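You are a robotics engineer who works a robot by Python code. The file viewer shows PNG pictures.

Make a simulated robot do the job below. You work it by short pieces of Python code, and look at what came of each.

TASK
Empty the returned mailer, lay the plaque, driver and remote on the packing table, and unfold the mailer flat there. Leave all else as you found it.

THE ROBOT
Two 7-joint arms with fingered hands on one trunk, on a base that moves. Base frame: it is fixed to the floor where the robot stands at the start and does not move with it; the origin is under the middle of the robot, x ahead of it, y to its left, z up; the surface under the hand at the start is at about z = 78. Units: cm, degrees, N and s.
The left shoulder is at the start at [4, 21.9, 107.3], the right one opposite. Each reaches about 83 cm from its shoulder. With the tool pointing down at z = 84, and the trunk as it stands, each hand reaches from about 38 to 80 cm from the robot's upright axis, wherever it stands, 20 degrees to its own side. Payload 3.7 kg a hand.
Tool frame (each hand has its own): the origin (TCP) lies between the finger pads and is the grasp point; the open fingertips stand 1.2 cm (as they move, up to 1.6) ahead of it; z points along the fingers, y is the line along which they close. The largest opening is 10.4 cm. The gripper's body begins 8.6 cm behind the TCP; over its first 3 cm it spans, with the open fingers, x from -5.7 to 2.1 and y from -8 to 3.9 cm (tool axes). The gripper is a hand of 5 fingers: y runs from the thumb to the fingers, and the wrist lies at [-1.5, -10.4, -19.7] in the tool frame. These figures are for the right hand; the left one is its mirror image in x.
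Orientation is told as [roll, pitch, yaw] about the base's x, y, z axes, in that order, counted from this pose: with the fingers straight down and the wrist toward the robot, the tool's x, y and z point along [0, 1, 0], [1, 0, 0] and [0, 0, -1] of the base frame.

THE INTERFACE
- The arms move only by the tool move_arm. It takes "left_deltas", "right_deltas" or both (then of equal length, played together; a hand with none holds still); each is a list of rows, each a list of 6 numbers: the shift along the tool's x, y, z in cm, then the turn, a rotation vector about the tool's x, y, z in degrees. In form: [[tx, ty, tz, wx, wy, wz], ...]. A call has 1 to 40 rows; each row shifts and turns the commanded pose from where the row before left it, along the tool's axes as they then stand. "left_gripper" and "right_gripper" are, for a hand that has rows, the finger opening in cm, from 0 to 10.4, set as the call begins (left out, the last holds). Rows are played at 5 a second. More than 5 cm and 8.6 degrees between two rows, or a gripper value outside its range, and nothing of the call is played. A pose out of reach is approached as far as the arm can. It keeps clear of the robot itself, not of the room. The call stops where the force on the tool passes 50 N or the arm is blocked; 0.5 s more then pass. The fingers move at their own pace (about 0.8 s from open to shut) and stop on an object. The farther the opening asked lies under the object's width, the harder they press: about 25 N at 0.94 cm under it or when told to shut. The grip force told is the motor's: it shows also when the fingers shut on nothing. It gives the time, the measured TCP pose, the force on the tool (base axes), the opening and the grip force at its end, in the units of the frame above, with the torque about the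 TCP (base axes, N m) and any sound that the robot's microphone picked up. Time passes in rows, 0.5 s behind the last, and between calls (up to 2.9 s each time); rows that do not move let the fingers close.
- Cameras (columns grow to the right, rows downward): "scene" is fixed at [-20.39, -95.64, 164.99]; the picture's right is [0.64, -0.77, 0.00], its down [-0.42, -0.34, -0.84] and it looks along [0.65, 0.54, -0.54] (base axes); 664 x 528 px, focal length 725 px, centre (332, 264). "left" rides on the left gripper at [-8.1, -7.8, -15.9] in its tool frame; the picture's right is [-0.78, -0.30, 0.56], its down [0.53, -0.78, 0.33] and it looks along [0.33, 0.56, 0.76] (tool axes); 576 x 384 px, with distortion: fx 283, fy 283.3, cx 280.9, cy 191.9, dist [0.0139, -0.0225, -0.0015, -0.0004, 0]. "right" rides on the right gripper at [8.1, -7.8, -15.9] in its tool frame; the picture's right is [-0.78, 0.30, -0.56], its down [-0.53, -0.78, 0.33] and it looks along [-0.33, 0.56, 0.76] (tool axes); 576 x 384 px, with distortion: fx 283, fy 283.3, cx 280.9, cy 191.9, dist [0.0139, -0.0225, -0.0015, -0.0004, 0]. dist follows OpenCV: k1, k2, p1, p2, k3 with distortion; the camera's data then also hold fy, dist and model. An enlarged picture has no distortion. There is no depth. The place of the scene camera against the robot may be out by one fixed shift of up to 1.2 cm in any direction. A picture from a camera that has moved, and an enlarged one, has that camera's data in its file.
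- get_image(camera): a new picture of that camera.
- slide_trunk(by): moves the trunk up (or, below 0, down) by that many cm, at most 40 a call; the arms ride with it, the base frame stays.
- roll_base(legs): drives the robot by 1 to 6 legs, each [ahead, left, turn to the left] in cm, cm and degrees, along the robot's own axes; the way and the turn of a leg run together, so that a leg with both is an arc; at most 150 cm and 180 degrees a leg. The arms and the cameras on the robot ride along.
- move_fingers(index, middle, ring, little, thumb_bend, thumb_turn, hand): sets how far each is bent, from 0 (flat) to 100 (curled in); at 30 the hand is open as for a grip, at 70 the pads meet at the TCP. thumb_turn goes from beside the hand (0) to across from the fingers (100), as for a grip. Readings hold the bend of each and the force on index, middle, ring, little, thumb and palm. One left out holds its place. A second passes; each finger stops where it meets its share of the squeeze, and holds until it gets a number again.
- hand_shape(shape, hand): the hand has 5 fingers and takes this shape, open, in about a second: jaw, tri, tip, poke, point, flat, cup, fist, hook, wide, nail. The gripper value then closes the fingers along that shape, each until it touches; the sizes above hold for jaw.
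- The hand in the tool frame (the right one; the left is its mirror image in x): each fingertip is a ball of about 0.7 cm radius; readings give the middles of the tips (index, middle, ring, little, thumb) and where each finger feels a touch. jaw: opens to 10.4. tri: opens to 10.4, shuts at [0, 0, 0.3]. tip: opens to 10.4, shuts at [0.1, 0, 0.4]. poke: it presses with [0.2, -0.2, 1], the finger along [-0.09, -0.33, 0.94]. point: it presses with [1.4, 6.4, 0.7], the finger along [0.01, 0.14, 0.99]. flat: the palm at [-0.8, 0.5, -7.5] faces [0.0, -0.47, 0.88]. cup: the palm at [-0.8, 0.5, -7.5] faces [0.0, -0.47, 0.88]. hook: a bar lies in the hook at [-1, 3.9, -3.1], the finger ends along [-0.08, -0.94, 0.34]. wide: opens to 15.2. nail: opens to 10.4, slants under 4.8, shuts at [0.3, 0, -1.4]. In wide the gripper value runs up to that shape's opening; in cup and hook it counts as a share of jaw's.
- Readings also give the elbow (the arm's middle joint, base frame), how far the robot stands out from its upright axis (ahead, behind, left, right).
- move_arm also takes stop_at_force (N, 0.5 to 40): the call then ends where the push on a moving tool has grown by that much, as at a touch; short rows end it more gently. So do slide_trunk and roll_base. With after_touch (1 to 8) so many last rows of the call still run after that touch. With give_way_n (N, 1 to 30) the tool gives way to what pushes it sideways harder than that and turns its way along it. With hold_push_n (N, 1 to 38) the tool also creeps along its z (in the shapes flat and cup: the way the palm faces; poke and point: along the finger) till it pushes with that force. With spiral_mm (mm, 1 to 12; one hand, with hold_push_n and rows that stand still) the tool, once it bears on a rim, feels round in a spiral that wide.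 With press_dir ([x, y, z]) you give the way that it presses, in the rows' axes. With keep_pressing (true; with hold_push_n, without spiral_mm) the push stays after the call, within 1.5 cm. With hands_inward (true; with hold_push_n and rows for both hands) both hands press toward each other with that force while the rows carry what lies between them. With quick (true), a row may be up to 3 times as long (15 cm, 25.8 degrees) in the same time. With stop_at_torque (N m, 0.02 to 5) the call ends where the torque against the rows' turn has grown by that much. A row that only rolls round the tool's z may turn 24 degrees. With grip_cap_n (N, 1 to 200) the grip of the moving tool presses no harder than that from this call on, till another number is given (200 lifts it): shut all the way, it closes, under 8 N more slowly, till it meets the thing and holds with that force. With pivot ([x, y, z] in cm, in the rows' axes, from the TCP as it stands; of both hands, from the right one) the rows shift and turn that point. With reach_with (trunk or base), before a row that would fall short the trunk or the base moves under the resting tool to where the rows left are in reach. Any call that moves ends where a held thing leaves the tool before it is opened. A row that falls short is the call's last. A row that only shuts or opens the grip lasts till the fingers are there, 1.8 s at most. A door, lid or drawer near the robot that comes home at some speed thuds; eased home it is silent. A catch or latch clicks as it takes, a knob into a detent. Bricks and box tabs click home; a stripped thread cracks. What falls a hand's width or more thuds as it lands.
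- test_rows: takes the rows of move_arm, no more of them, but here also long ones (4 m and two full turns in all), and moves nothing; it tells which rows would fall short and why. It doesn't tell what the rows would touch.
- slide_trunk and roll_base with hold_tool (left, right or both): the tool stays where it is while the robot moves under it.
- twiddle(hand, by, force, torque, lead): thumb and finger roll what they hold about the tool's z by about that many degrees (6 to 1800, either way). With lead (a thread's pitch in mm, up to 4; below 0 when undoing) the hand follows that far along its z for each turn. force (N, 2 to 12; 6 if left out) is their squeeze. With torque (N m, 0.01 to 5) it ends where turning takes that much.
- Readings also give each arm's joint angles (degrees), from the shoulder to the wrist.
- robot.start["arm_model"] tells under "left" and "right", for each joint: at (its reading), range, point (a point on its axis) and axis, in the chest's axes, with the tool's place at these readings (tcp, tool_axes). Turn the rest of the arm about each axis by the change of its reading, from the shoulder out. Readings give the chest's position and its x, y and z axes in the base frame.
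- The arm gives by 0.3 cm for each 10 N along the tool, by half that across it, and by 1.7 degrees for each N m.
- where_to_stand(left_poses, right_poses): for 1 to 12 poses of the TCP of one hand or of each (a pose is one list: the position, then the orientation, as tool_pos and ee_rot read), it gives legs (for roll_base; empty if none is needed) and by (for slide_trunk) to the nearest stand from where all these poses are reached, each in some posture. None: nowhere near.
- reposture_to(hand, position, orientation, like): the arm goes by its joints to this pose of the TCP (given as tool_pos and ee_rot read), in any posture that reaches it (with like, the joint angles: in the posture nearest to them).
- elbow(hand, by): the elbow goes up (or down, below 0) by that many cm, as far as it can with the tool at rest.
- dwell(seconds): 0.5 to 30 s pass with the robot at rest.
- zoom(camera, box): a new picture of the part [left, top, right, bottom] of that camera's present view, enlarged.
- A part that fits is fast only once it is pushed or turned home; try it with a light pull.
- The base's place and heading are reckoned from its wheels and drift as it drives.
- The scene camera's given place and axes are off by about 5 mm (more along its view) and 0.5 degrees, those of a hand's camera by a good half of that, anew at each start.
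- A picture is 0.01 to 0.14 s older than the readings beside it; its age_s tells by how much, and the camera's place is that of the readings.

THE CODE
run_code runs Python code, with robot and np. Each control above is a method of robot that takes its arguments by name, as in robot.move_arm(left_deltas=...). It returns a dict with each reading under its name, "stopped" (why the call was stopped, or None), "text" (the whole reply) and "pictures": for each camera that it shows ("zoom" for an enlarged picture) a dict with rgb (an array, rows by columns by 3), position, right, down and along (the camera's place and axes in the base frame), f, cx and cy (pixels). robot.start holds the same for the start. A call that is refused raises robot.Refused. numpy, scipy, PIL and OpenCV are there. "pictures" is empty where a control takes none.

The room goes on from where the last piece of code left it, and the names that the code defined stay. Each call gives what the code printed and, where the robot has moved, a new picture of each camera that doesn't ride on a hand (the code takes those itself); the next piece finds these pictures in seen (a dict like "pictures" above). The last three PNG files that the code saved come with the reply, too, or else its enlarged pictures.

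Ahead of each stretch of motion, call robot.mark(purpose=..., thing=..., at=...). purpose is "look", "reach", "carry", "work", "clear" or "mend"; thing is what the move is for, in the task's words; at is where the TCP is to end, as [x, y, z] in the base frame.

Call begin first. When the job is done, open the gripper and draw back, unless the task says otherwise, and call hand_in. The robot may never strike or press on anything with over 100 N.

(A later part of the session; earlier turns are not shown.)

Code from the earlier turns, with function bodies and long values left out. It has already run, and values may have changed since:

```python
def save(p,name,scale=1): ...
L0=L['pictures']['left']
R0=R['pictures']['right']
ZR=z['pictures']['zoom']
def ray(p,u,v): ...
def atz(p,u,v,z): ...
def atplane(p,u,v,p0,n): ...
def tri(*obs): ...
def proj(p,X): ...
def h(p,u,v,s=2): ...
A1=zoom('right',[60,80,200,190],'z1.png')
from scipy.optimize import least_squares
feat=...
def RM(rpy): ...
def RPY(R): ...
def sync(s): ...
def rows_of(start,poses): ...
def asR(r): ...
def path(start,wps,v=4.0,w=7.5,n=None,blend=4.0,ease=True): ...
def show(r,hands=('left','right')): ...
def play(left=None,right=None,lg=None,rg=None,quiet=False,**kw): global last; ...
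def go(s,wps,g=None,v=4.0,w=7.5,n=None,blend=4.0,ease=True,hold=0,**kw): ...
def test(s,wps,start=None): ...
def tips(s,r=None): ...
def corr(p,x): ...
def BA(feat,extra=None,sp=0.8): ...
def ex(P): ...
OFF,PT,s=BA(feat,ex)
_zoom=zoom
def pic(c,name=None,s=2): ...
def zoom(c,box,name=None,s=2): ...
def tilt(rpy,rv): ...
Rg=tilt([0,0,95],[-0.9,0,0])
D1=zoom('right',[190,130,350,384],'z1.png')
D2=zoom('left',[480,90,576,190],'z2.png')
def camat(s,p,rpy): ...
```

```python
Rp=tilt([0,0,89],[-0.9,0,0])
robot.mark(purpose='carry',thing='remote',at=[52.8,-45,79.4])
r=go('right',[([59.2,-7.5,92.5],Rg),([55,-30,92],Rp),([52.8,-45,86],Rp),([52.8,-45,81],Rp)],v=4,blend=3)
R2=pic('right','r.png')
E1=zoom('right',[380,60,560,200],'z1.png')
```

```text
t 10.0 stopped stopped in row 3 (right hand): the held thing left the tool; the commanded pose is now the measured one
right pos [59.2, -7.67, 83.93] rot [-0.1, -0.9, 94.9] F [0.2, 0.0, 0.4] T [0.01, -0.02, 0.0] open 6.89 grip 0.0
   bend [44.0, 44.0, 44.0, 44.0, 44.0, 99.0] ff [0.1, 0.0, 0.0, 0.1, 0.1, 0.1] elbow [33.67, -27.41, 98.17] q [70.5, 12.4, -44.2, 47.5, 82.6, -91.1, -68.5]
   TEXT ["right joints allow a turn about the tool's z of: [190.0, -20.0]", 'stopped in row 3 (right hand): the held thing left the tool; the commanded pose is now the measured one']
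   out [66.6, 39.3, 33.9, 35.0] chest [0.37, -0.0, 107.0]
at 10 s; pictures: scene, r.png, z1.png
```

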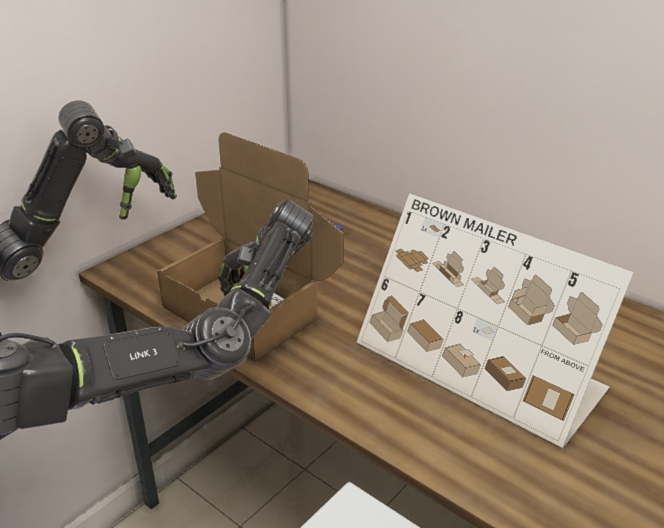

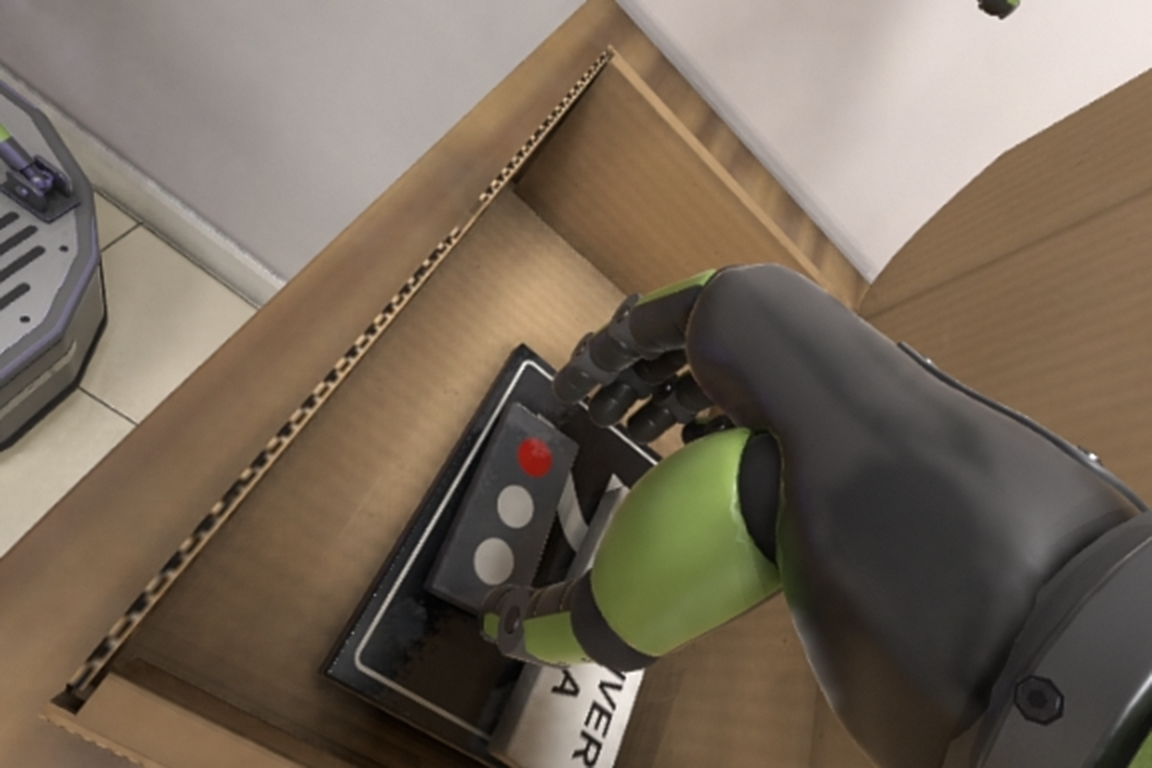

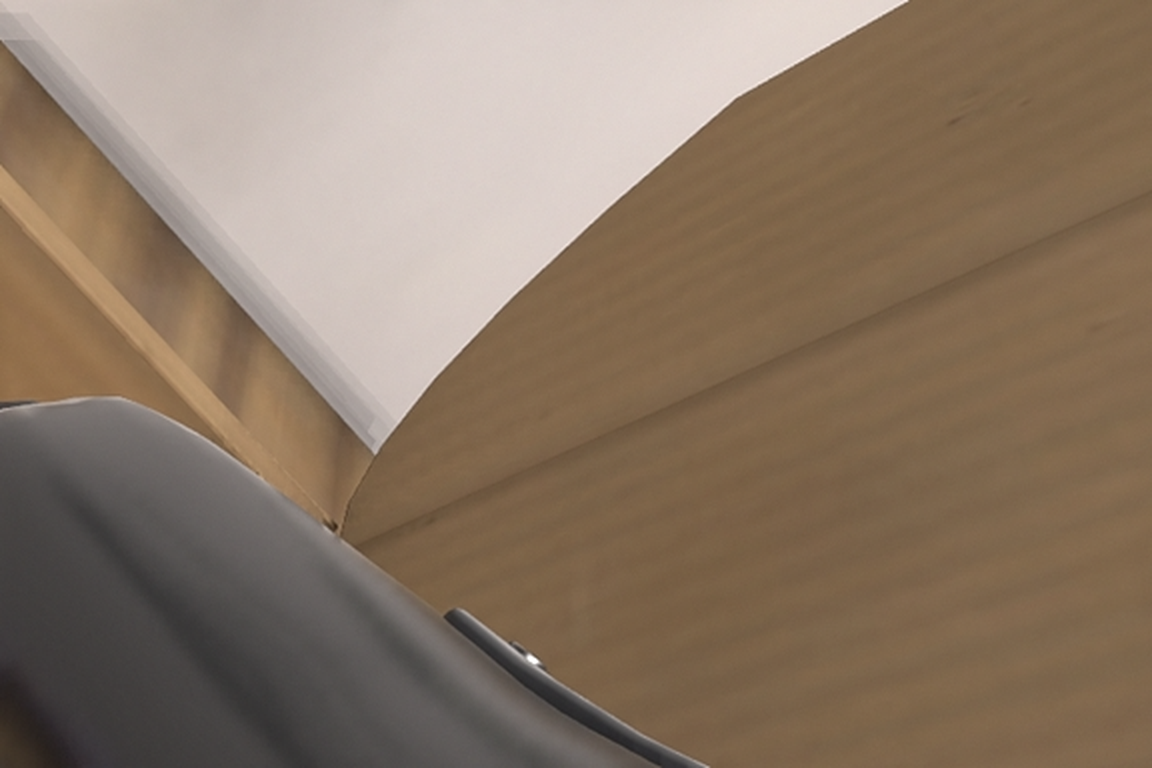

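```python
F1=_zoom('right',[130,160,330,384],'z1.png')
Fc=corr(F1,OFF[1])
for z in (80.8,80.5,80.2):
    print(z,[atz(*h(Fc,u,v),z) for u,v in[(576,380)]])
```

```text
80.8 [array([58.44, -9.6 , 80.8 ])]
80.5 [array([58.55, -9.5 , 80.5 ])]
80.2 [array([58.65, -9.4 , 80.2 ])]
at 10 s; pictures: z1.png
```

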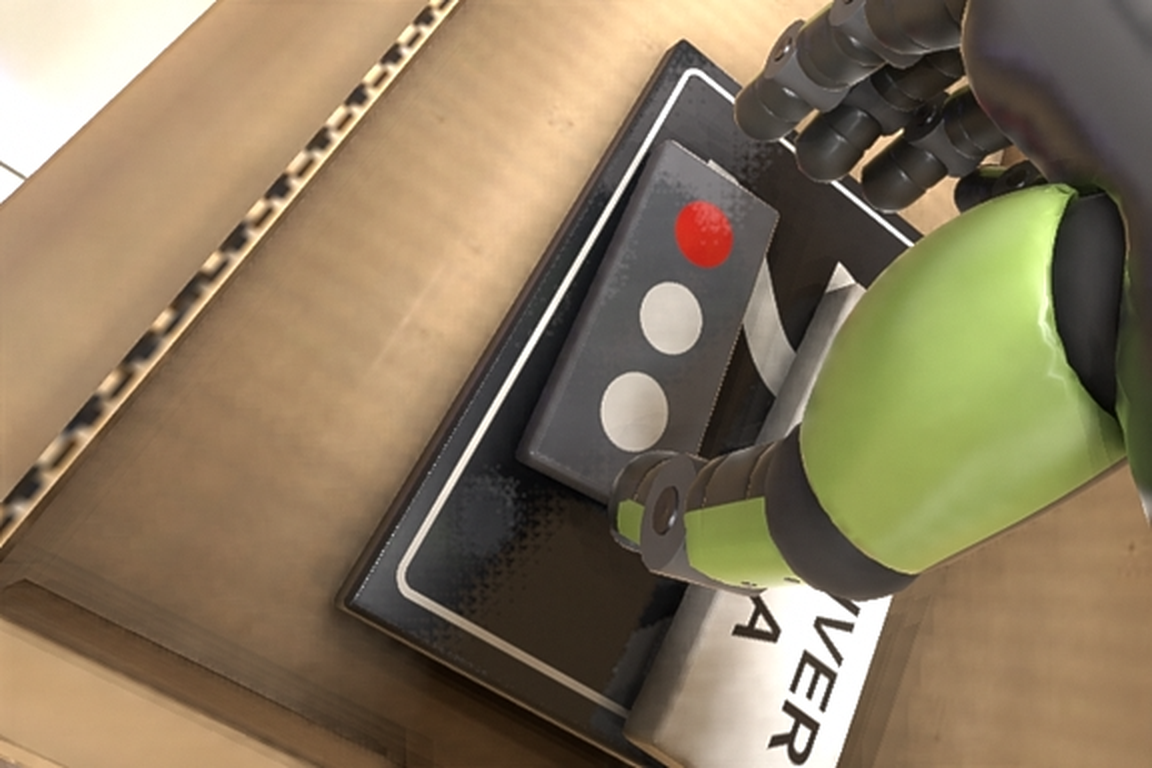

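```python
D1r=corr(D1,-OFF[1])
feat['red'].append(('R',D1r,629,279,2));feat['white'].append(('R',D1r,602,362,2));feat['white2'].append(('R',D1r,571,457,2))
feat['plqFL']+=[('R',D1r,602,84,2),('R',F1,683,38,2)]
feat['plqFR']+=[('R',D1r,277,645,2),('R',F1,343,604,2)]
feat['two1'].append(('R',F1,839,261,2))
feat['remFR'].append(('R',D1r,467,503,2))
OFF2,PT2,s=BA(feat,ex)
print(OFF2,s.cost)
for k in PT2: print(k,PT2[k])
Fc=corr(F1,OFF2[1])
print([atz(*h(Fc,u,v),PT2['white'][2]) for u,v in[(703,234),(671,318),(634,411)]])
```

```text
[[ 0.11  0.23  0.05 -0.1   0.14 -0.19]
 [ 0.14 -0.11  0.17 -0.31  0.18 -0.15]
 [-0.55 -0.73 -0.43  0.39  0.16  0.  ]] 38.84520459340937
plqBL [67.7  -0.13 79.61]
two1 [63.69 -2.72 79.73]
two2 [59.02 -2.61 79.72]
red [59.5  -5.15 80.6 ]
white [59.69 -7.39 80.61]
drvBL [67.67 -4.14 81.04]
drvFL [63.6  -3.8  80.96]
remBL [61.09 -3.31 80.56]
remFL [57.63 -3.63 80.59]
Lcorner [65.85 -5.01 81.11]
topFL [51.64  9.31 87.45]
botFL [51.82  9.23 78.34]
topBL [68.93  8.25 87.42]
floorBL [69.    8.04 78.72]
topBR [ 69.29 -17.44  86.82]
dustL [ 68.91  15.7  100.84]
dustR [ 69.33 -24.25 100.65]
sign [ 67.96 -28.9   78.41]
white2 [59.85 -9.66 80.71]
remFR [ 58.24 -11.58  80.74]
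remBR [ 61.66 -11.25  80.65]
plqFL [56.86 -0.02 79.7 ]
plqFR [ 56.66 -14.89  79.88]
stripRFi [ 51.76 -16.64  87.54]
stripRFo [ 51.75 -17.31  87.64]
tblFL [48.38 33.76 78.33]
[array([59.58, -4.94, 80.61]), array([59.76, -7.18, 80.61]), array([59.9 , -9.42, 80.61])]
at 10 s; pictures: none, as the robot has not moved
```

```python
OFF=(OFF+OFF2)/2
robot.mark(purpose='mend',thing='remote',at=[59.55,-7.3,80.3])
go('right',[([59.55,-7.3,81.6],Rg)],g=9.3,n=4,blend=1,quiet=True)
r=go('right',[([59.55,-7.3,79.6],Rg)],v=0.25,ease=False,stop_at_force=2.5)
print(tips('right'))
```

```text
t 13.2 stopped stopped in row 7 (right hand): the force on the tool changed by as much as was asked; the commanded pose now lies on the row's line, as far along as the tool got
right pos [59.51, -7.32, 80.5] rot [-0.1, -0.9, 95.0] F [0.3, -0.4, 1.5] T [0.0, 0.03, 0.02] open 9.48 grip 0.1
   bend [34.0, 34.0, 34.0, 35.0, 33.0, 98.0] ff [0.0, 0.6, 0.0, 0.1, 0.4, 0.1] elbow [33.8, -26.59, 96.96] q [68.5, 10.6, -44.4, 43.2, 81.3, -88.2, -72.7]
   TEXT ['right_touch: [-, [-0.72, 5.54, 1.19], -, -, [0.04, -5.48, 1.1]]', "right joints allow a turn about the tool's z of: [160.0, -10.0]", "stopped in row 7 (right hand): the force on the tool changed by as much as was asked; the commanded pose now lies on the row's line, as far along as the tool got"]
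   out [66.8, 39.4, 33.9, 34.0] chest [0.37, 0.06, 107.03]
[[ 58.51  -2.13  80.02]
 [ 60.12  -1.83  80.23]
 [ 61.8   -1.76  80.45]
 [ 63.28  -1.74  82.36]
 [ 59.94 -12.67  80.1 ]]
at 13 s; pictures: scene
```

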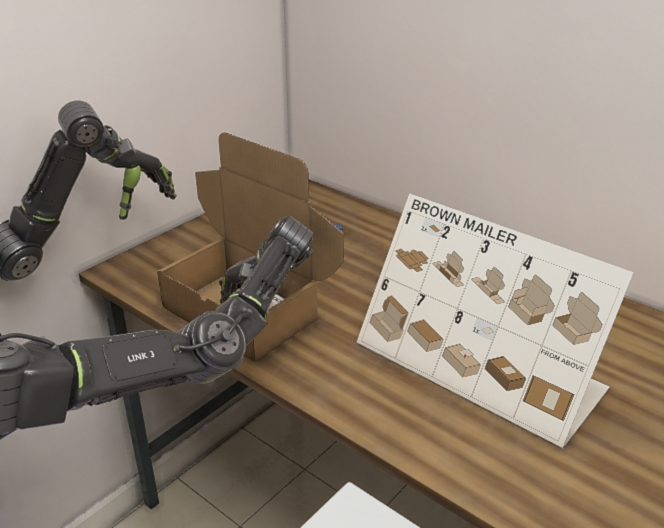

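```python
p0=np.array([59.55,-7.3,80.47])
r=play(right=[(p0,Rg)]*3,rg=6.6,grip_cap_n=9)
print(tips('right'),r['right_fingertips'])
```

```text
t 14.2 stopped None
right pos [59.51, -7.33, 80.48] rot [-0.1, -0.8, 94.9] F [0.4, -0.4, 1.7] T [-0.06, -0.03, -0.02] open 7.71 grip 8.6
   bend [40.0, 40.0, 44.0, 45.0, 41.0, 99.0] ff [4.2, 3.5, 0.1, 0.1, 8.7, 0.0] elbow [33.8, -26.59, 96.96] q [68.5, 10.7, -44.5, 43.2, 81.3, -88.2, -72.6]
   TEXT ['right_touch: [[0.57, 4.04, 0.45], [-1.01, 4.27, 0.6], -, -, [0.06, -4.19, 0.5]]', "right joints allow a turn about the tool's z of: [160.0, -10.0]"]
   out [66.8, 39.4, 33.9, 34.0] chest [0.35, 0.05, 107.04]
[[ 58.53  -2.78  80.22]
 [ 60.23  -2.63  80.18]
 [ 61.89  -2.98  80.52]
 [ 63.46  -2.78  81.75]
 [ 59.87 -11.8   80.1 ]] [[0.59, 4.61, 0.32], [-1.12, 4.62, 0.37], [-2.74, 4.13, 0.02], [-4.33, 4.21, -1.2], [0.02, -4.49, 0.32]]
at 14 s; pictures: scene
```

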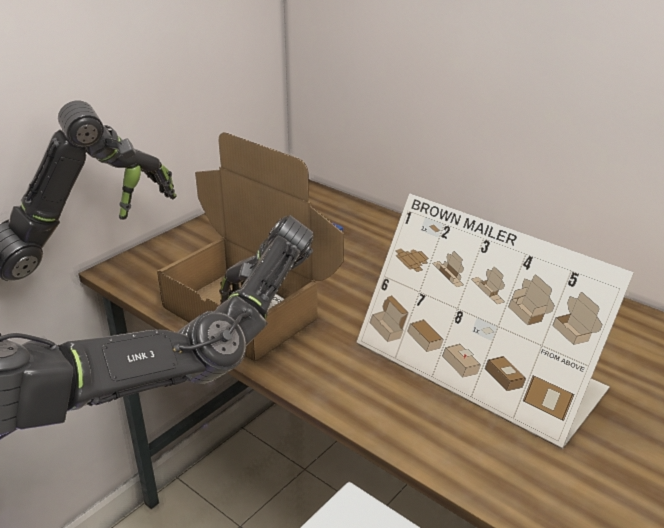

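```python
robot.mark(purpose='carry',thing='remote',at=[52.8,-45,79.3])
pre=[(p0+[0,0,dz],Rg) for dz in (0.4,1.1,2.2)]
ps=pre+path(pre[-1],[([59.3,-7.5,92.3],Rg),([55,-30,92],Rp),([52.8,-45,86],Rp),([52.8,-45,80.8],Rp)],v=3.5,blend=3)
r=play(right=ps)
R2=pic('right','r.png')
E1=zoom('right',[380,60,560,200],'z1.png')
```

```text
t 19.4 stopped None
right pos [52.73, -44.96, 80.88] rot [0.2, -0.5, 89.0] F [0.0, -0.1, -0.4] T [0.01, 0.0, -0.02] open 7.83 grip 8.3
   bend [40.0, 40.0, 44.0, 45.0, 41.0, 99.0] ff [4.5, 3.6, 0.0, 0.0, 8.1, 0.1] elbow [27.71, -41.81, 100.86] q [71.6, 41.1, -36.0, 24.2, 82.0, -106.5, -107.7]
   TEXT ['right_touch: [[0.55, 4.1, 0.44], [-0.98, 4.04, 0.39], -, -, [-0.03, -3.92, 0.28]]', "right joints allow a turn about the tool's z of: [240.0, 0.0]"]
   out [64.3, 39.5, 33.8, 61.5] chest [0.28, -0.16, 106.87]
at 19 s; pictures: scene, r.png, z1.png
```

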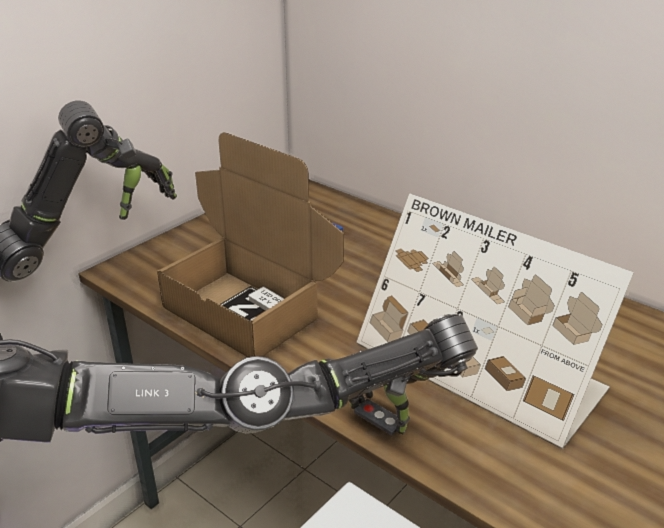

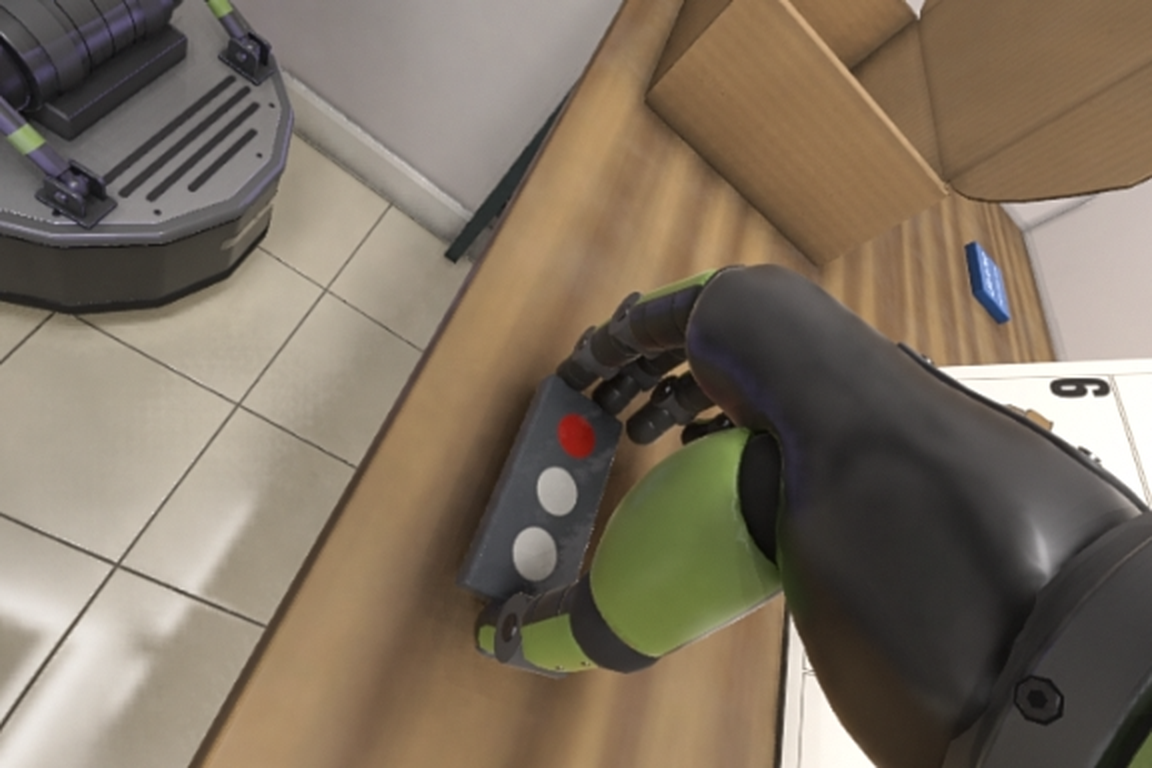

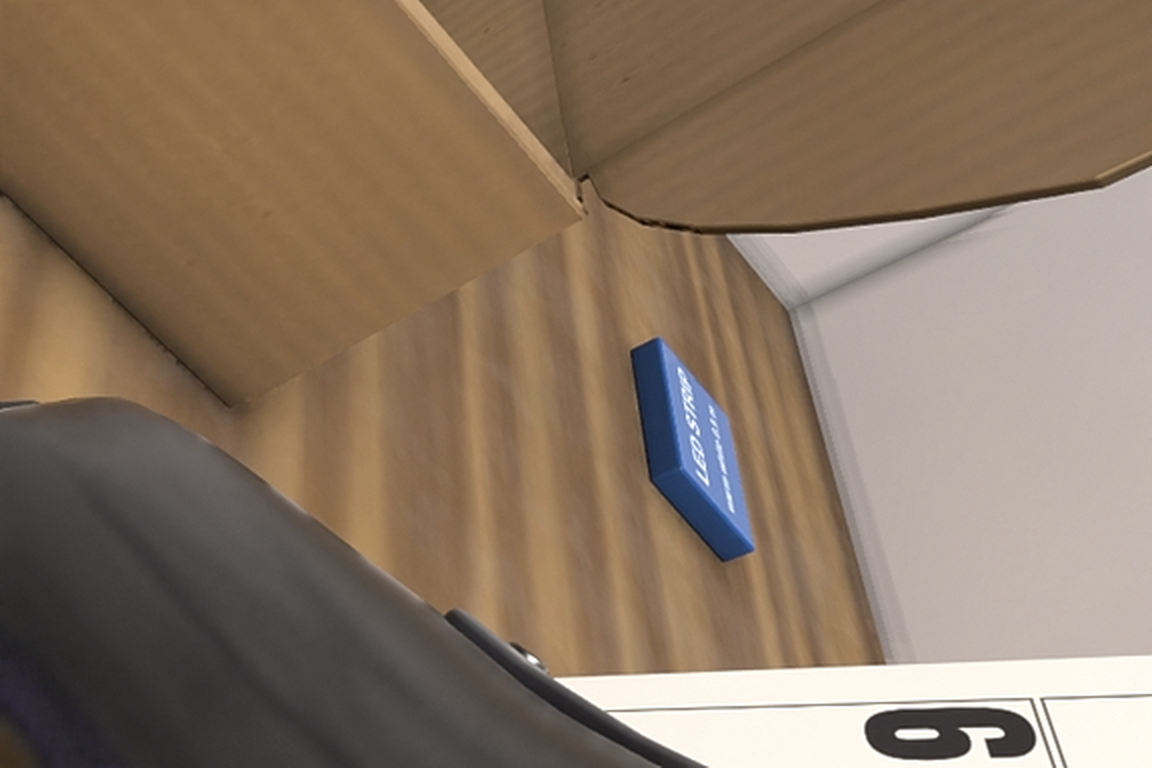

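```python
zt=78.1
print('blue bottom',[atz(*h(E1,u,v),zt) for u,v in[(631,351),(650,480),(728,562)]])
for z in(79.5,80,80.5): print('blue top',z,[atz(*h(E1,u,v),z) for u,v in[(659,338),(683,468),(754,549)]])
print('table corner',atz(*h(E1,792,310),zt),atz(*h(E1,886,660),zt),'box BR',atz(*h(E1,231,407),zt),'FR',atz(*h(R2,646,98),zt))
print('front edge',atz(*h(R2,195,765),zt),atz(*h(R2,622,3),zt),'sign',atz(*h(R2,786,600),zt),atz(*h(R2,779,765),zt))
robot.mark(purpose='carry',thing='remote',at=[52.8,-45,79.2])
r=go('right',[([52.8,-45,78.7],Rp)],v=0.35,ease=False,stop_at_force=2)
print(tips('right'))
```

```text
blue bottom [array([97.08, 11.55, 78.1 ]), array([96.62,  2.92, 78.1 ]), array([102.9 ,   3.12,  78.1 ])]
blue top 79.5 [array([96.22, 10.48, 79.5 ]), array([96.01,  2.18, 79.5 ]), array([101.52,   1.98,  79.5 ])]
blue top 80 [array([94.73,  8.65, 80.  ]), array([94.52,  0.59, 80.  ]), array([99.87,  0.39, 80.  ])]
blue top 80.5 [array([93.23,  6.82, 80.5 ]), array([93.03, -1.  , 80.5 ]), array([98.22, -1.19, 80.5 ])]
table corner [120.44  37.21  78.1 ] [119.77   9.55  78.1 ] box BR [ 69.96 -16.31  78.1 ] FR [ 51.97 -15.78  78.1 ]
front edge [ 47.34 -54.72  78.1 ] [47.71 -8.46 78.1 ] sign [ 68.59 -42.21  78.1 ] [ 68.81 -49.26  78.1 ]
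t 21.3 stopped stopped in row 6 (right hand): the force on the tool changed by as much as was asked; the commanded pose now lies on the row's line, as far along as the tool got
right pos [52.84, -45.05, 79.24] rot [0.2, -0.6, 89.3] F [-0.9, 0.6, 0.0] T [-0.04, -0.01, 0.0] open 7.84 grip 9.3
   bend [40.0, 41.0, 44.0, 45.0, 41.0, 99.0] ff [4.7, 3.2, 0.0, 0.0, 7.9, 0.1] elbow [28.43, -41.29, 100.73] q [71.9, 39.6, -36.3, 19.7, 80.9, -105.0, -111.1]
   TEXT ['right_touch: [[0.62, 4.01, 0.5], [-1.05, 3.96, 0.44], -, -, [0.05, -4.04, 0.32]]', "right joints allow a turn about the tool's z of: [180.0, 0.0]", "stopped in row 6 (right hand): the force on the tool changed by as much as was asked; the commanded pose now lies on the row's line, as far along as the tool got"]
   out [64.3, 39.5, 33.8, 61.6] chest [0.29, -0.15, 106.87]
[[ 52.25 -40.52  78.76]
 [ 54.03 -40.51  78.9 ]
 [ 55.63 -40.95  79.25]
 [ 57.23 -40.91  80.47]
 [ 52.76 -49.54  78.87]]
at 21 s; pictures: scene
```

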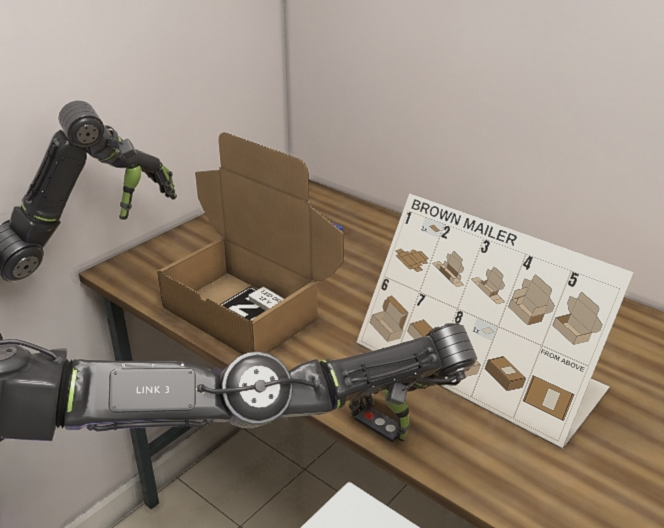

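```python
robot.mark(purpose='clear',thing='remote',at=[52.8,-45,86])
last=robot.hand_shape(shape='wide',hand='right'); print(last['right_fingertips'],last['right_bend'],last['right_opening'])
robot.mark(purpose='reach',thing='plaque',at=[60.4,-7.2,89.5])
r=go('right',[([53,-44,88],[0,0,85]),([57,-24,93],[0,0,35]),([60.2,-7.2,92],[0,0,0]),([60.2,-7.2,89.3],[0,0,0])],g=13.0,blend=3)
print(r['right_fingertips']);print(tips('right'))
R3=pic('right','r.png');L3=pic('left','l.png')
```

```text
[[0.61, 8.22, -1.39], [-1.12, 7.99, -1.06], [-2.67, 8.22, -1.58], [-4.46, 7.24, -3.06], [0.06, -8.13, -1.33]] [15.0, 18.0, 14.0, 8.0, 0.0, 100.0] 14.79
t 26.6 stopped None
right pos [60.2, -7.0, 89.5] rot [0.4, -0.1, -0.5] F [0.4, -0.1, 0.3] T [0.0, 0.03, 0.04] open 13.1 grip 0.0
   bend [23.0, 23.0, 21.0, 14.0, 0.0, 100.0] ff [0.0, 0.0, 0.0, 0.0, 0.1, 0.0] elbow [32.71, -28.84, 95.55] q [65.8, 14.6, -47.9, 85.8, 30.2, -95.4, 45.0]
   TEXT ["right joints allow a turn about the tool's z of: [90.0, -100.0]"]
   out [69.0, 39.5, 33.9, 36.0] chest [0.23, 0.05, 106.91]
[[0.66, 7.1, -0.63], [-1.13, 7.19, -0.44], [-2.75, 7.18, -0.8], [-4.43, 6.89, -2.74], [-0.02, -7.25, -0.56]]
[[ 67.3   -6.41  90.15]
 [ 67.38  -8.2   89.94]
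 [ 67.35  -9.82  90.29]
 [ 67.05 -11.51  92.22]
 [ 52.95  -6.96  90.05]]
at 27 s; pictures: scene, r.png, l.png
```

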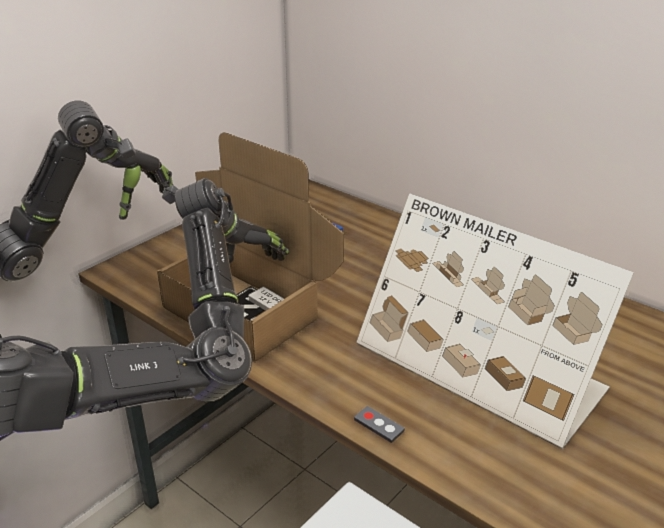

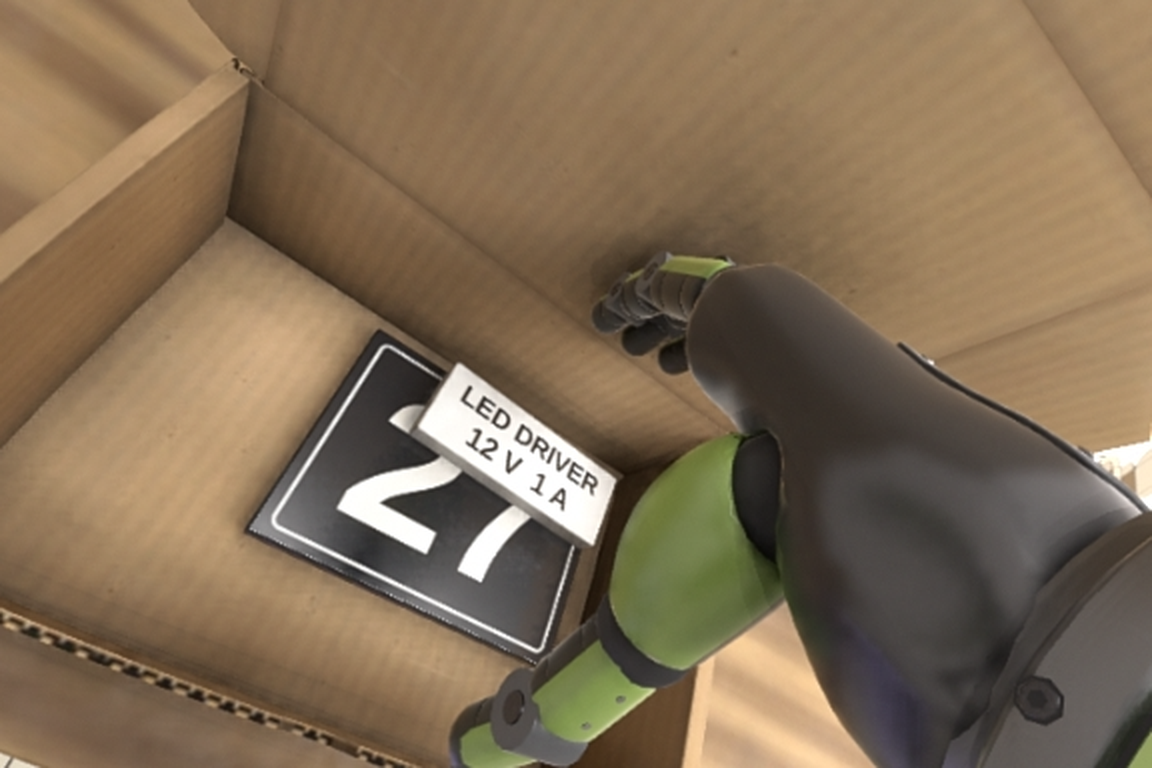

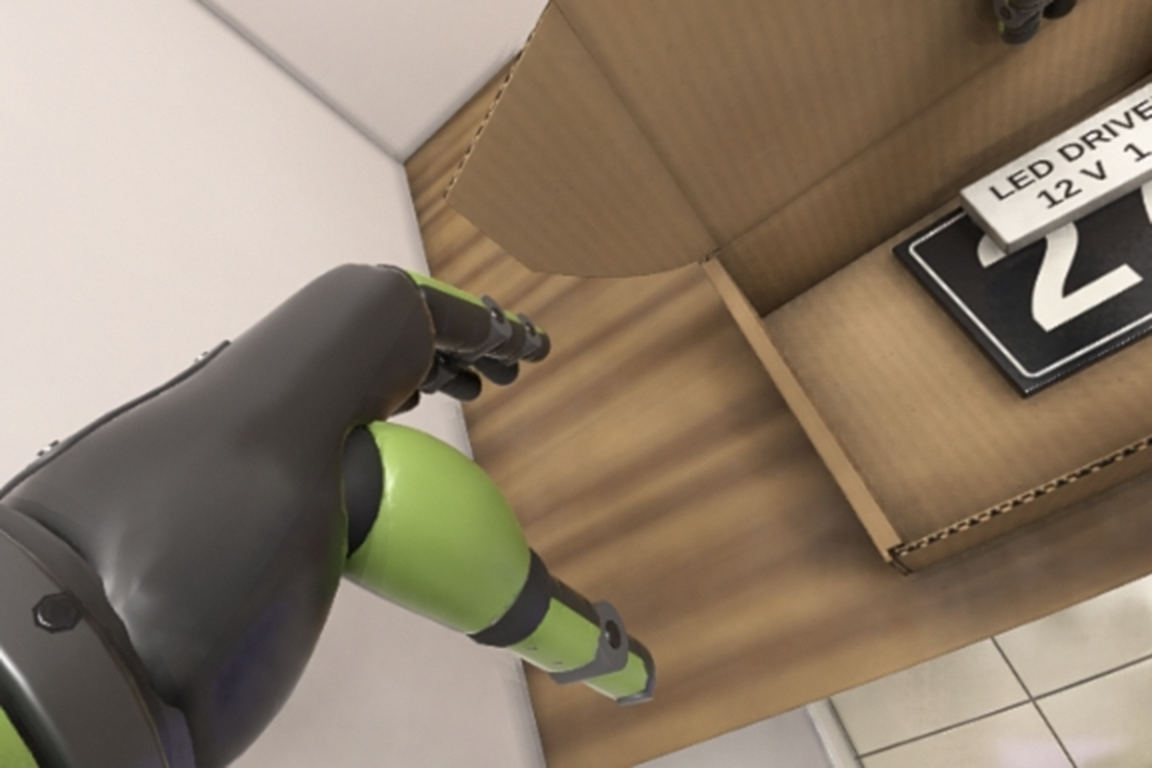

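```python
G1=zoom('right',[110,130,350,350],'z1.png')
G2=zoom('right',[0,20,160,230],'z2.png')
print(proj(G1,tips('right'))*2)
```

```text
[[ 817.75   94.17]
 [ 871.54  139.32]
 [ 931.8   172.44]
 [1042.75  192.23]
 [ 594.36  816.08]]
at 27 s; pictures: z1.png, z2.png
```

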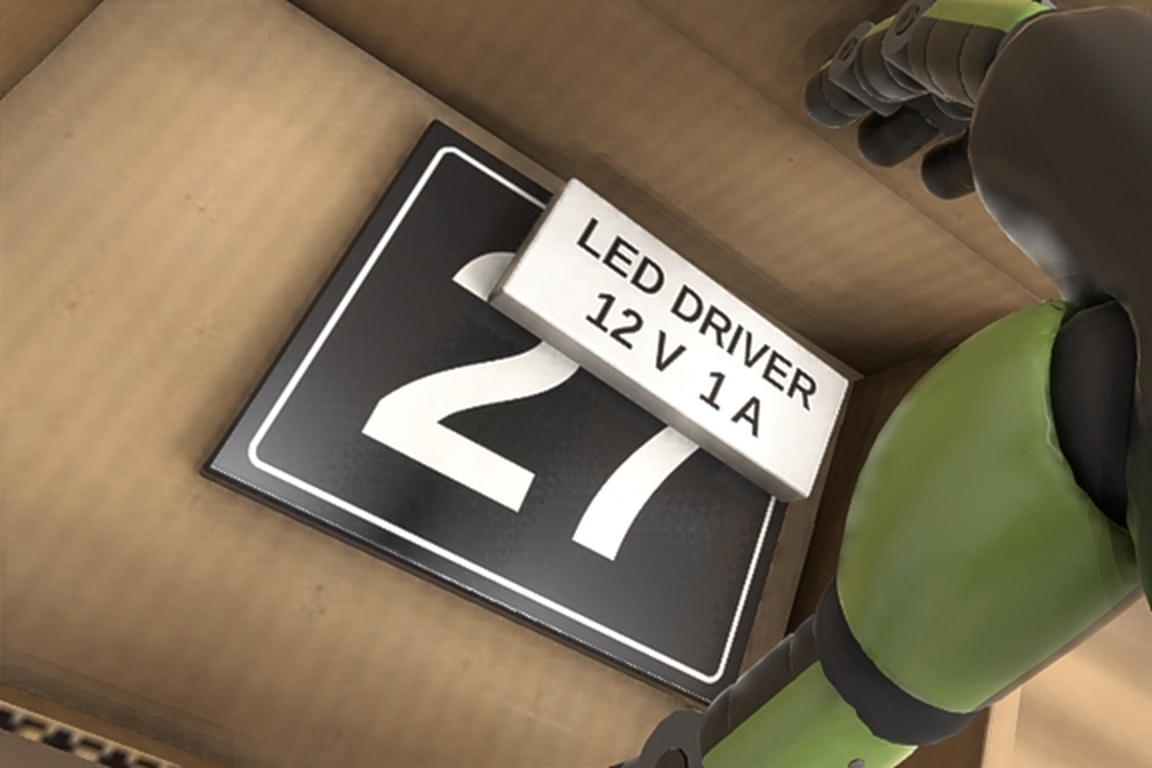

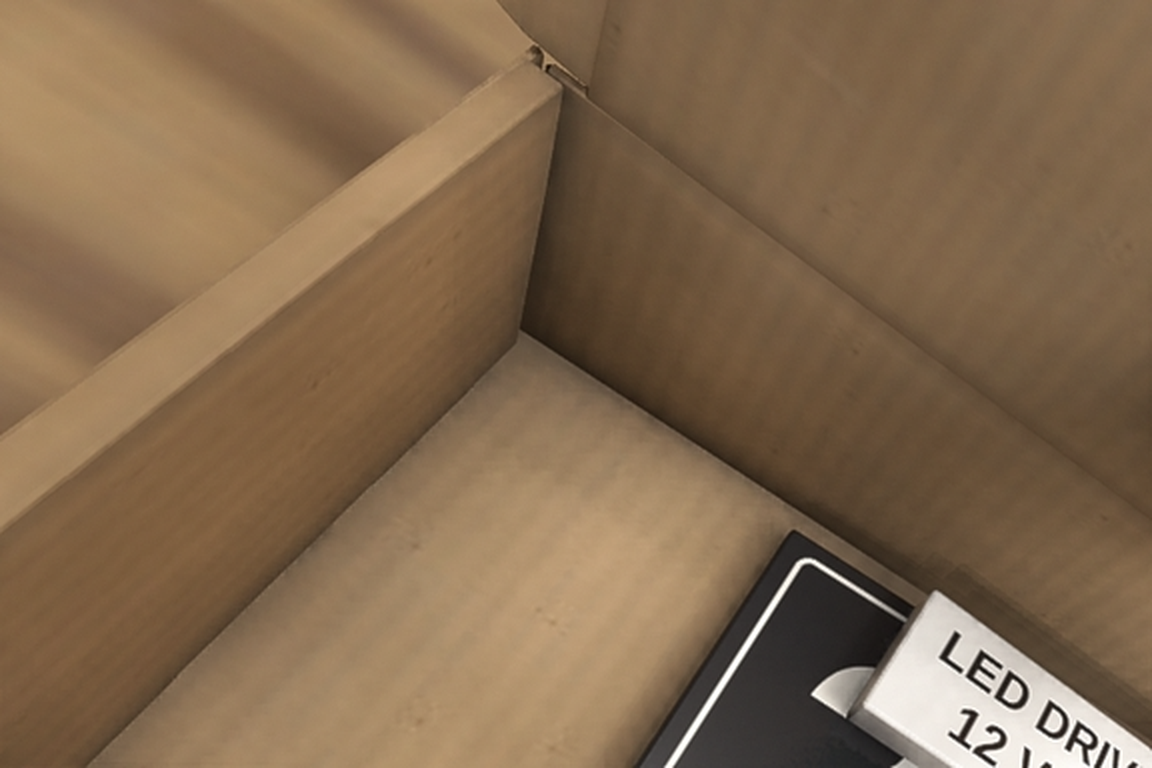

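```python
G1r=corr(G1,-OFF[1]);G2r=corr(G2,-OFF[1]);E1r=corr(E1,-OFF[1]);R2r=corr(R2,-OFF[1])
feat['plqBL']+=[('R',G1r,436,119,2)]
feat['plqFL']+=[('R',G1r,205,470,2)]
feat['two1']+=[('R',G1r,453,278,2)];feat['two2']+=[('R',G1r,362,432,2)]
feat['drvBL']+=[('R',G1r,575,178,2)];feat['drvFL']+=[('R',G1r,499,291,2)]
feat['drvBR']=[('R',G1r,850,382,2),('R',A1,706,148,2)]
feat['drvFR']=[('R',G1r,807,497,2),('R',A1,553,281,2)]
feat['floorBL']+=[('R',G2r,521,329,2)]
feat['tblBL']=[('R',E1r,792,310,2),('L',L0,404,164,2)]
feat['topBR']+=[('R',E1r,583,216,2)]
feat['botFR']=[('R',ZR,379,722,2),('R',R2r,646,98,2)]
def BA(feat,extra=None,sp=0.8):
    names=list(feat);X0=[tri(*[h(p,u,v,s) for c,p,u,v,s in feat[k]])[0] for k in names]
    cc={'L':0,'R':1,'S':2}
    key=lambda p:tuple(np.round(np.array(p['position'])/1.5).astype(int))
    views=[]
    def vid(c,p):
        for i,(c2,q) in enumerate(views):
            if c2==c and np.linalg.norm(q-p['position'])<0.6: return i
        views.append((c,np.array(p['position'])));return len(views)-1
    obs=[(j,cc[c],vid(c,p),p,h(p,u,v,s)[1:]) for j,k in enumerate(names) for c,p,u,v,s in feat[k]]
    nv=len(views)
    def res(x):
        o=[];off=x[:18].reshape(3,6);vo=x[18:18+6*nv].reshape(nv,6);X=x[18+6*nv:].reshape(-1,3)
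        for j,c,vi,p,uv in obs:
            o+=list((proj(corr(p,off[c]+vo[vi]),X[j])[0]-uv)/max(sp,p['f']*0.0012))
        o+=list(off[0]/.3)+list(off[1]/.3)+list(off[2]/[.9,.9,1.2,.5,.5,.5])+list((vo/[.06,.06,.06,.15,.15,.15]).ravel())
        if extra: o+=extra(dict(zip(names,X)))
        return np.array(o)
    s=least_squares(res,np.r_[np.zeros(18+6*nv),np.ravel(X0)],loss='soft_l1',f_scale=1.5,max_nfev=25)
    return s.x[:18].reshape(3,6),dict(zip(names,s.x[18+6*nv:].reshape(-1,3))),s
def ex(P): return [(P[k][2]-78.08)/.1 for k in('botFL','tblFL','sign','tblBL','botFR')]+[(P['floorBL'][2]-78.37)/.1]+[(P[k][2]-79.35)/.08 for k in('plqBL','plqFL','plqFR','two1','two2')]
OFF2,PT,s=BA(feat,ex)
print(OFF2,s.cost,s.x[18:18+48].reshape(-1,6))
for k in PT: print(k,PT[k])
```

```text
[[ 0.1   0.26  0.1  -0.25  0.21 -0.08]
 [-0.22 -0.01  0.4  -0.19  0.28 -0.26]
 [-0.05 -0.35 -0.35  0.41 -0.04  0.02]] 50.37465518923127 [[ 0.    0.01  0.01 -0.07  0.06 -0.02]
 [ 0.    0.   -0.03  0.02  0.1  -0.06]
 [ 0.01 -0.    0.02 -0.05  0.1   0.02]
 [-0.01  0.03 -0.08  0.01  0.18  0.23]
 [-0.03 -0.    0.03  0.   -0.11  0.03]
 [ 0.07 -0.04  0.01  0.13  0.02 -0.22]
 [-0.   -0.   -0.    0.04 -0.    0.01]
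 [-0.03  0.02  0.05 -0.14 -0.28 -0.05]]
plqBL [67.61 -0.11 79.32]
two1 [63.61 -2.71 79.41]
two2 [58.94 -2.62 79.4 ]
red [59.39 -5.16 80.34]
white [59.58 -7.4  80.36]
drvBL [67.57 -4.12 80.78]
drvFL [63.5  -3.79 80.66]
remBL [60.99 -3.31 80.28]
remFL [57.54 -3.65 80.31]
Lcorner [65.75 -5.   80.86]
topFL [51.55  9.36 87.15]
botFL [51.68  9.29 78.08]
topBL [69.43  8.34 86.46]
floorBL [68.86  8.25 78.43]
topBR [ 68.95 -17.43  86.92]
dustL [ 68.94  15.78 100.63]
dustR [ 69.73 -24.12 100.13]
sign [ 68.05 -28.84  78.07]
white2 [59.5  -9.84 81.  ]
remFR [ 57.82 -11.76  81.29]
remBR [ 60.89 -11.59  81.85]
plqFL [56.74 -0.02 79.37]
plqFR [ 56.57 -14.89  79.43]
stripRFi [ 51.62 -16.66  87.59]
stripRFo [ 51.61 -17.31  87.69]
tblFL [48.35 34.08 78.05]
drvBR [ 66.62 -14.94  80.97]
drvFR [ 62.6  -14.6   80.89]
tblBL [116.76  33.3   78.08]
botFR [ 51.51 -17.29  78.13]
at 27 s; pictures: none, as the robot has not moved
```

```python
OFF=OFF2
robot.mark(purpose='reach',thing='plaque',at=[60.2,-7.2,78.6])
last=robot.move_fingers(index=21,middle=22,ring=19,little=12,thumb_bend=25,thumb_turn=60,hand='right'); show(last,['right']); print(last['right_fingertips']);print(tips('right'))
```

```text
t 27.9 stopped None
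right pos [60.22, -6.99, 89.53] rot [0.4, -0.1, -0.5] F [-0.5, -0.5, -0.4] T [-0.03, 0.0, 0.03] open 11.12 grip 0.0
   bend [27.0, 25.0, 22.0, 12.0, 12.0, 94.0] ff [0.2, 0.0, 0.0, 0.1, 0.0, 0.0] elbow [32.87, -28.34, 95.6] q [65.8, 14.5, -47.9, 85.7, 30.2, -95.4, 45.0]
   out [68.4, 39.5, 33.9, 36.0] chest [0.24, 0.06, 106.91]
[[0.76, 6.51, -0.05], [-1.17, 6.81, 0.19], [-2.82, 7.05, -0.43], [-4.84, 7.03, -2.91], [0.8, -6.11, 0.09]]
[[ 66.74  -6.29  89.6 ]
 [ 67.02  -8.22  89.34]
 [ 67.24  -9.87  89.95]
 [ 67.2  -11.91  92.42]
 [ 54.12  -6.14  89.43]]
at 28 s; pictures: scene
```

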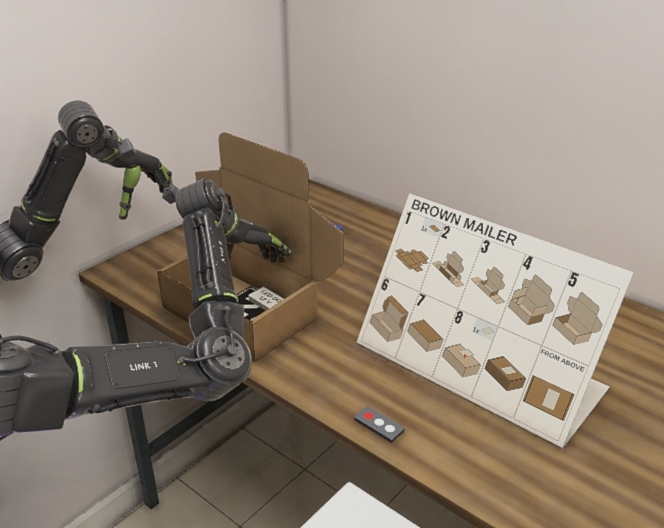

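```python
print(last['text'][-900:])
g=robot.get_image(camera='right'); print(g['text'][:300]); print(g.keys())
save(g['pictures']['right'],'r.png',2)
```

```text
left_joint angles: [61.2, 11.3, -19.2, 96.8, 19.6, -115.6, 22.3]
left_elbow: [32.2, 27.46, 93.71]
right_tool_pos: [60.22, -6.99, 89.53]
right_ee_rot: [0.4, -0.1, -0.5]
right_force: [-0.5, -0.5, -0.4]
right_mean force: [0.12, 0.05, -0.01]
right_ft_torque: [-0.03, 0.0, 0.03]
right_opening: 11.12
right_grip_force: 0.0
right_shape: fingers
right_bend: [27.0, 25.0, 22.0, 12.0, 12.0, 94.0]
right_finger forces: [0.2, 0.0, 0.0, 0.1, 0.0, 0.0]
right_fingertips: [[0.76, 6.51, -0.05], [-1.17, 6.81, 0.19], [-2.82, 7.05, -0.43], [-4.84, 7.03, -2.91], [0.8, -6.11, 0.09]]
right_joint angles: [65.8, 14.5, -47.9, 85.7, 30.2, -95.4, 45.0]
right_elbow: [32.87, -28.34, 95.6]
trunk travel left (down, up): [-30.7, 16.5]
robot x, y, heading: [-0.41, -0.2, -0.1]
stands out: [68.4, 39.5, 33.9, 36.0]
chest position: [0.24, 0.06, 106.91]
chest axes: [[1.0, 0.0, -0.0027], [0.0, 1.0, -0.0002], [0.0027, 0.0002, 1.0]]
taken
dict_keys(['stopped', 'text', 'taken', 'pictures'])
at 28 s; pictures: r.png
```

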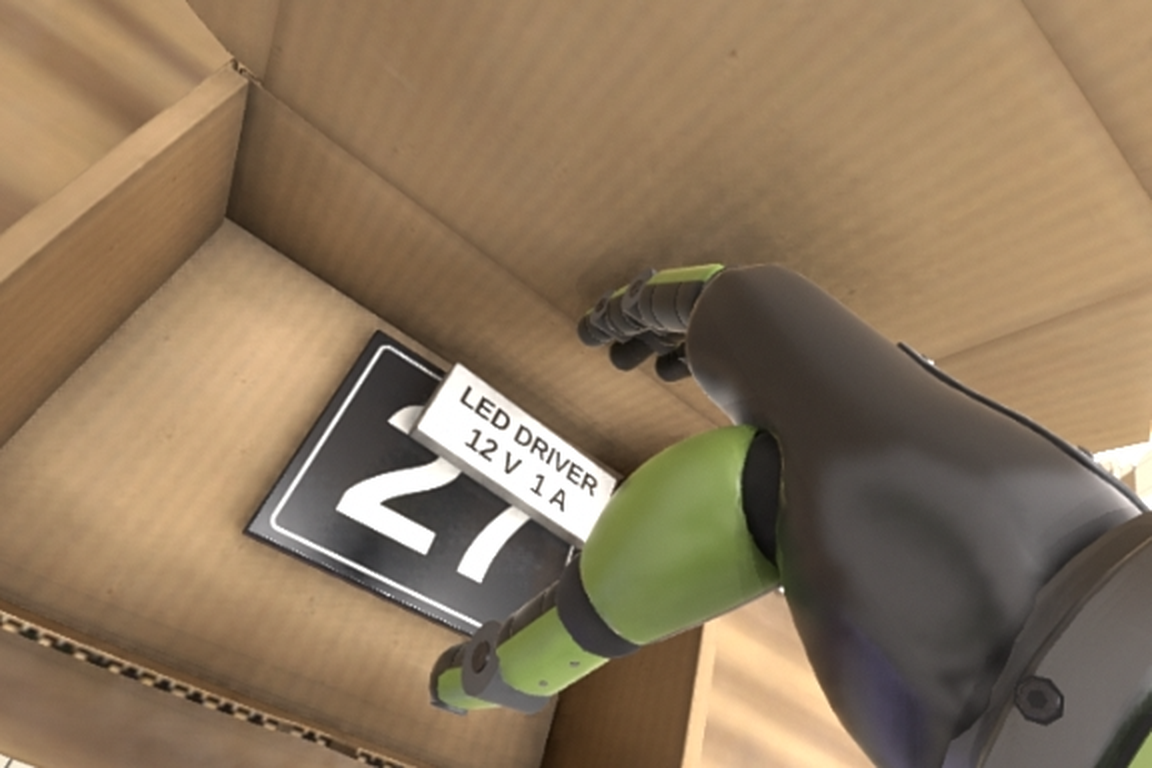

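```python
Rr=RM([0,0,-8.6])
robot.mark(purpose='reach',thing='plaque',at=[61.4,-6.0,79.5])
go('right',[([61.15,-6.0,86],Rr),([61.35,-6.0,82.3],Rr)],v=2.5,blend=1.5,quiet=True)
r=go('right',[([61.45,-6.0,79.4],Rr)],v=0.4,ease=False,stop_at_force=5)
print(tips('right'),r['right_fingertips'])
```

```text
t 31.5 stopped None
right pos [61.59, -6.14, 79.45] rot [0.0, -0.5, -8.8] F [-2.5, -1.2, 2.0] T [-0.04, -0.2, -0.1] open 12.71 grip 2.2
   bend [21.0, 21.0, 19.0, 12.0, 18.0, 65.0] ff [3.8, 1.3, 0.1, 0.0, 0.0, 0.0] elbow [31.38, -26.38, 91.4] q [58.3, 11.4, -53.5, 78.2, 20.1, -86.8, 54.7]
   TEXT ['right_touch: [[1.12, 7.61, -0.05], [-1.03, 7.14, 0.22], -, -, -]', "right joints allow a turn about the tool's z of: [70.0, -100.0]"]
   out [69.9, 39.5, 33.9, 34.3] chest [0.27, -0.0, 106.91]
[[ 68.71  -6.42  79.77]
 [ 68.77  -8.25  79.43]
 [ 68.5  -10.16  80.04]
 [ 67.77 -11.99  82.42]
 [ 56.19   0.28  80.58]] [[0.81, 7.08, -0.26], [-0.99, 7.42, 0.08], [-2.92, 7.45, -0.53], [-4.84, 7.03, -2.91], [5.52, -6.31, -1.19]]
at 31 s; pictures: scene
```

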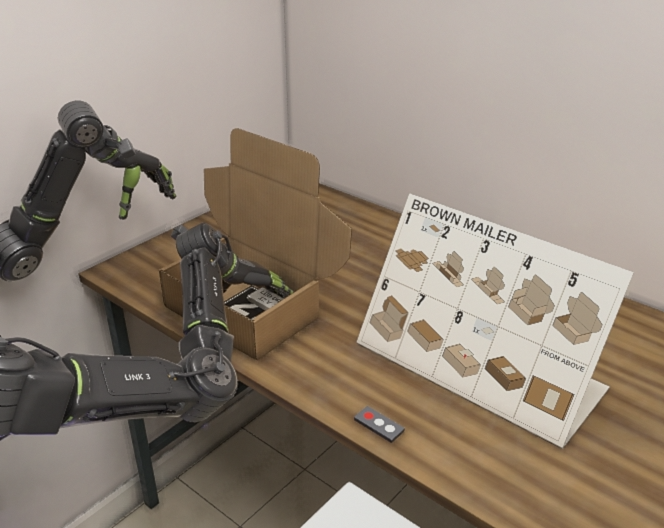

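```python
R4=pic('right','r.png');L4=pic('left','l.png')
H1=zoom('right',[150,90,390,300],'z1.png')
```

```text
at 31 s; pictures: r.png, l.png, z1.png
```

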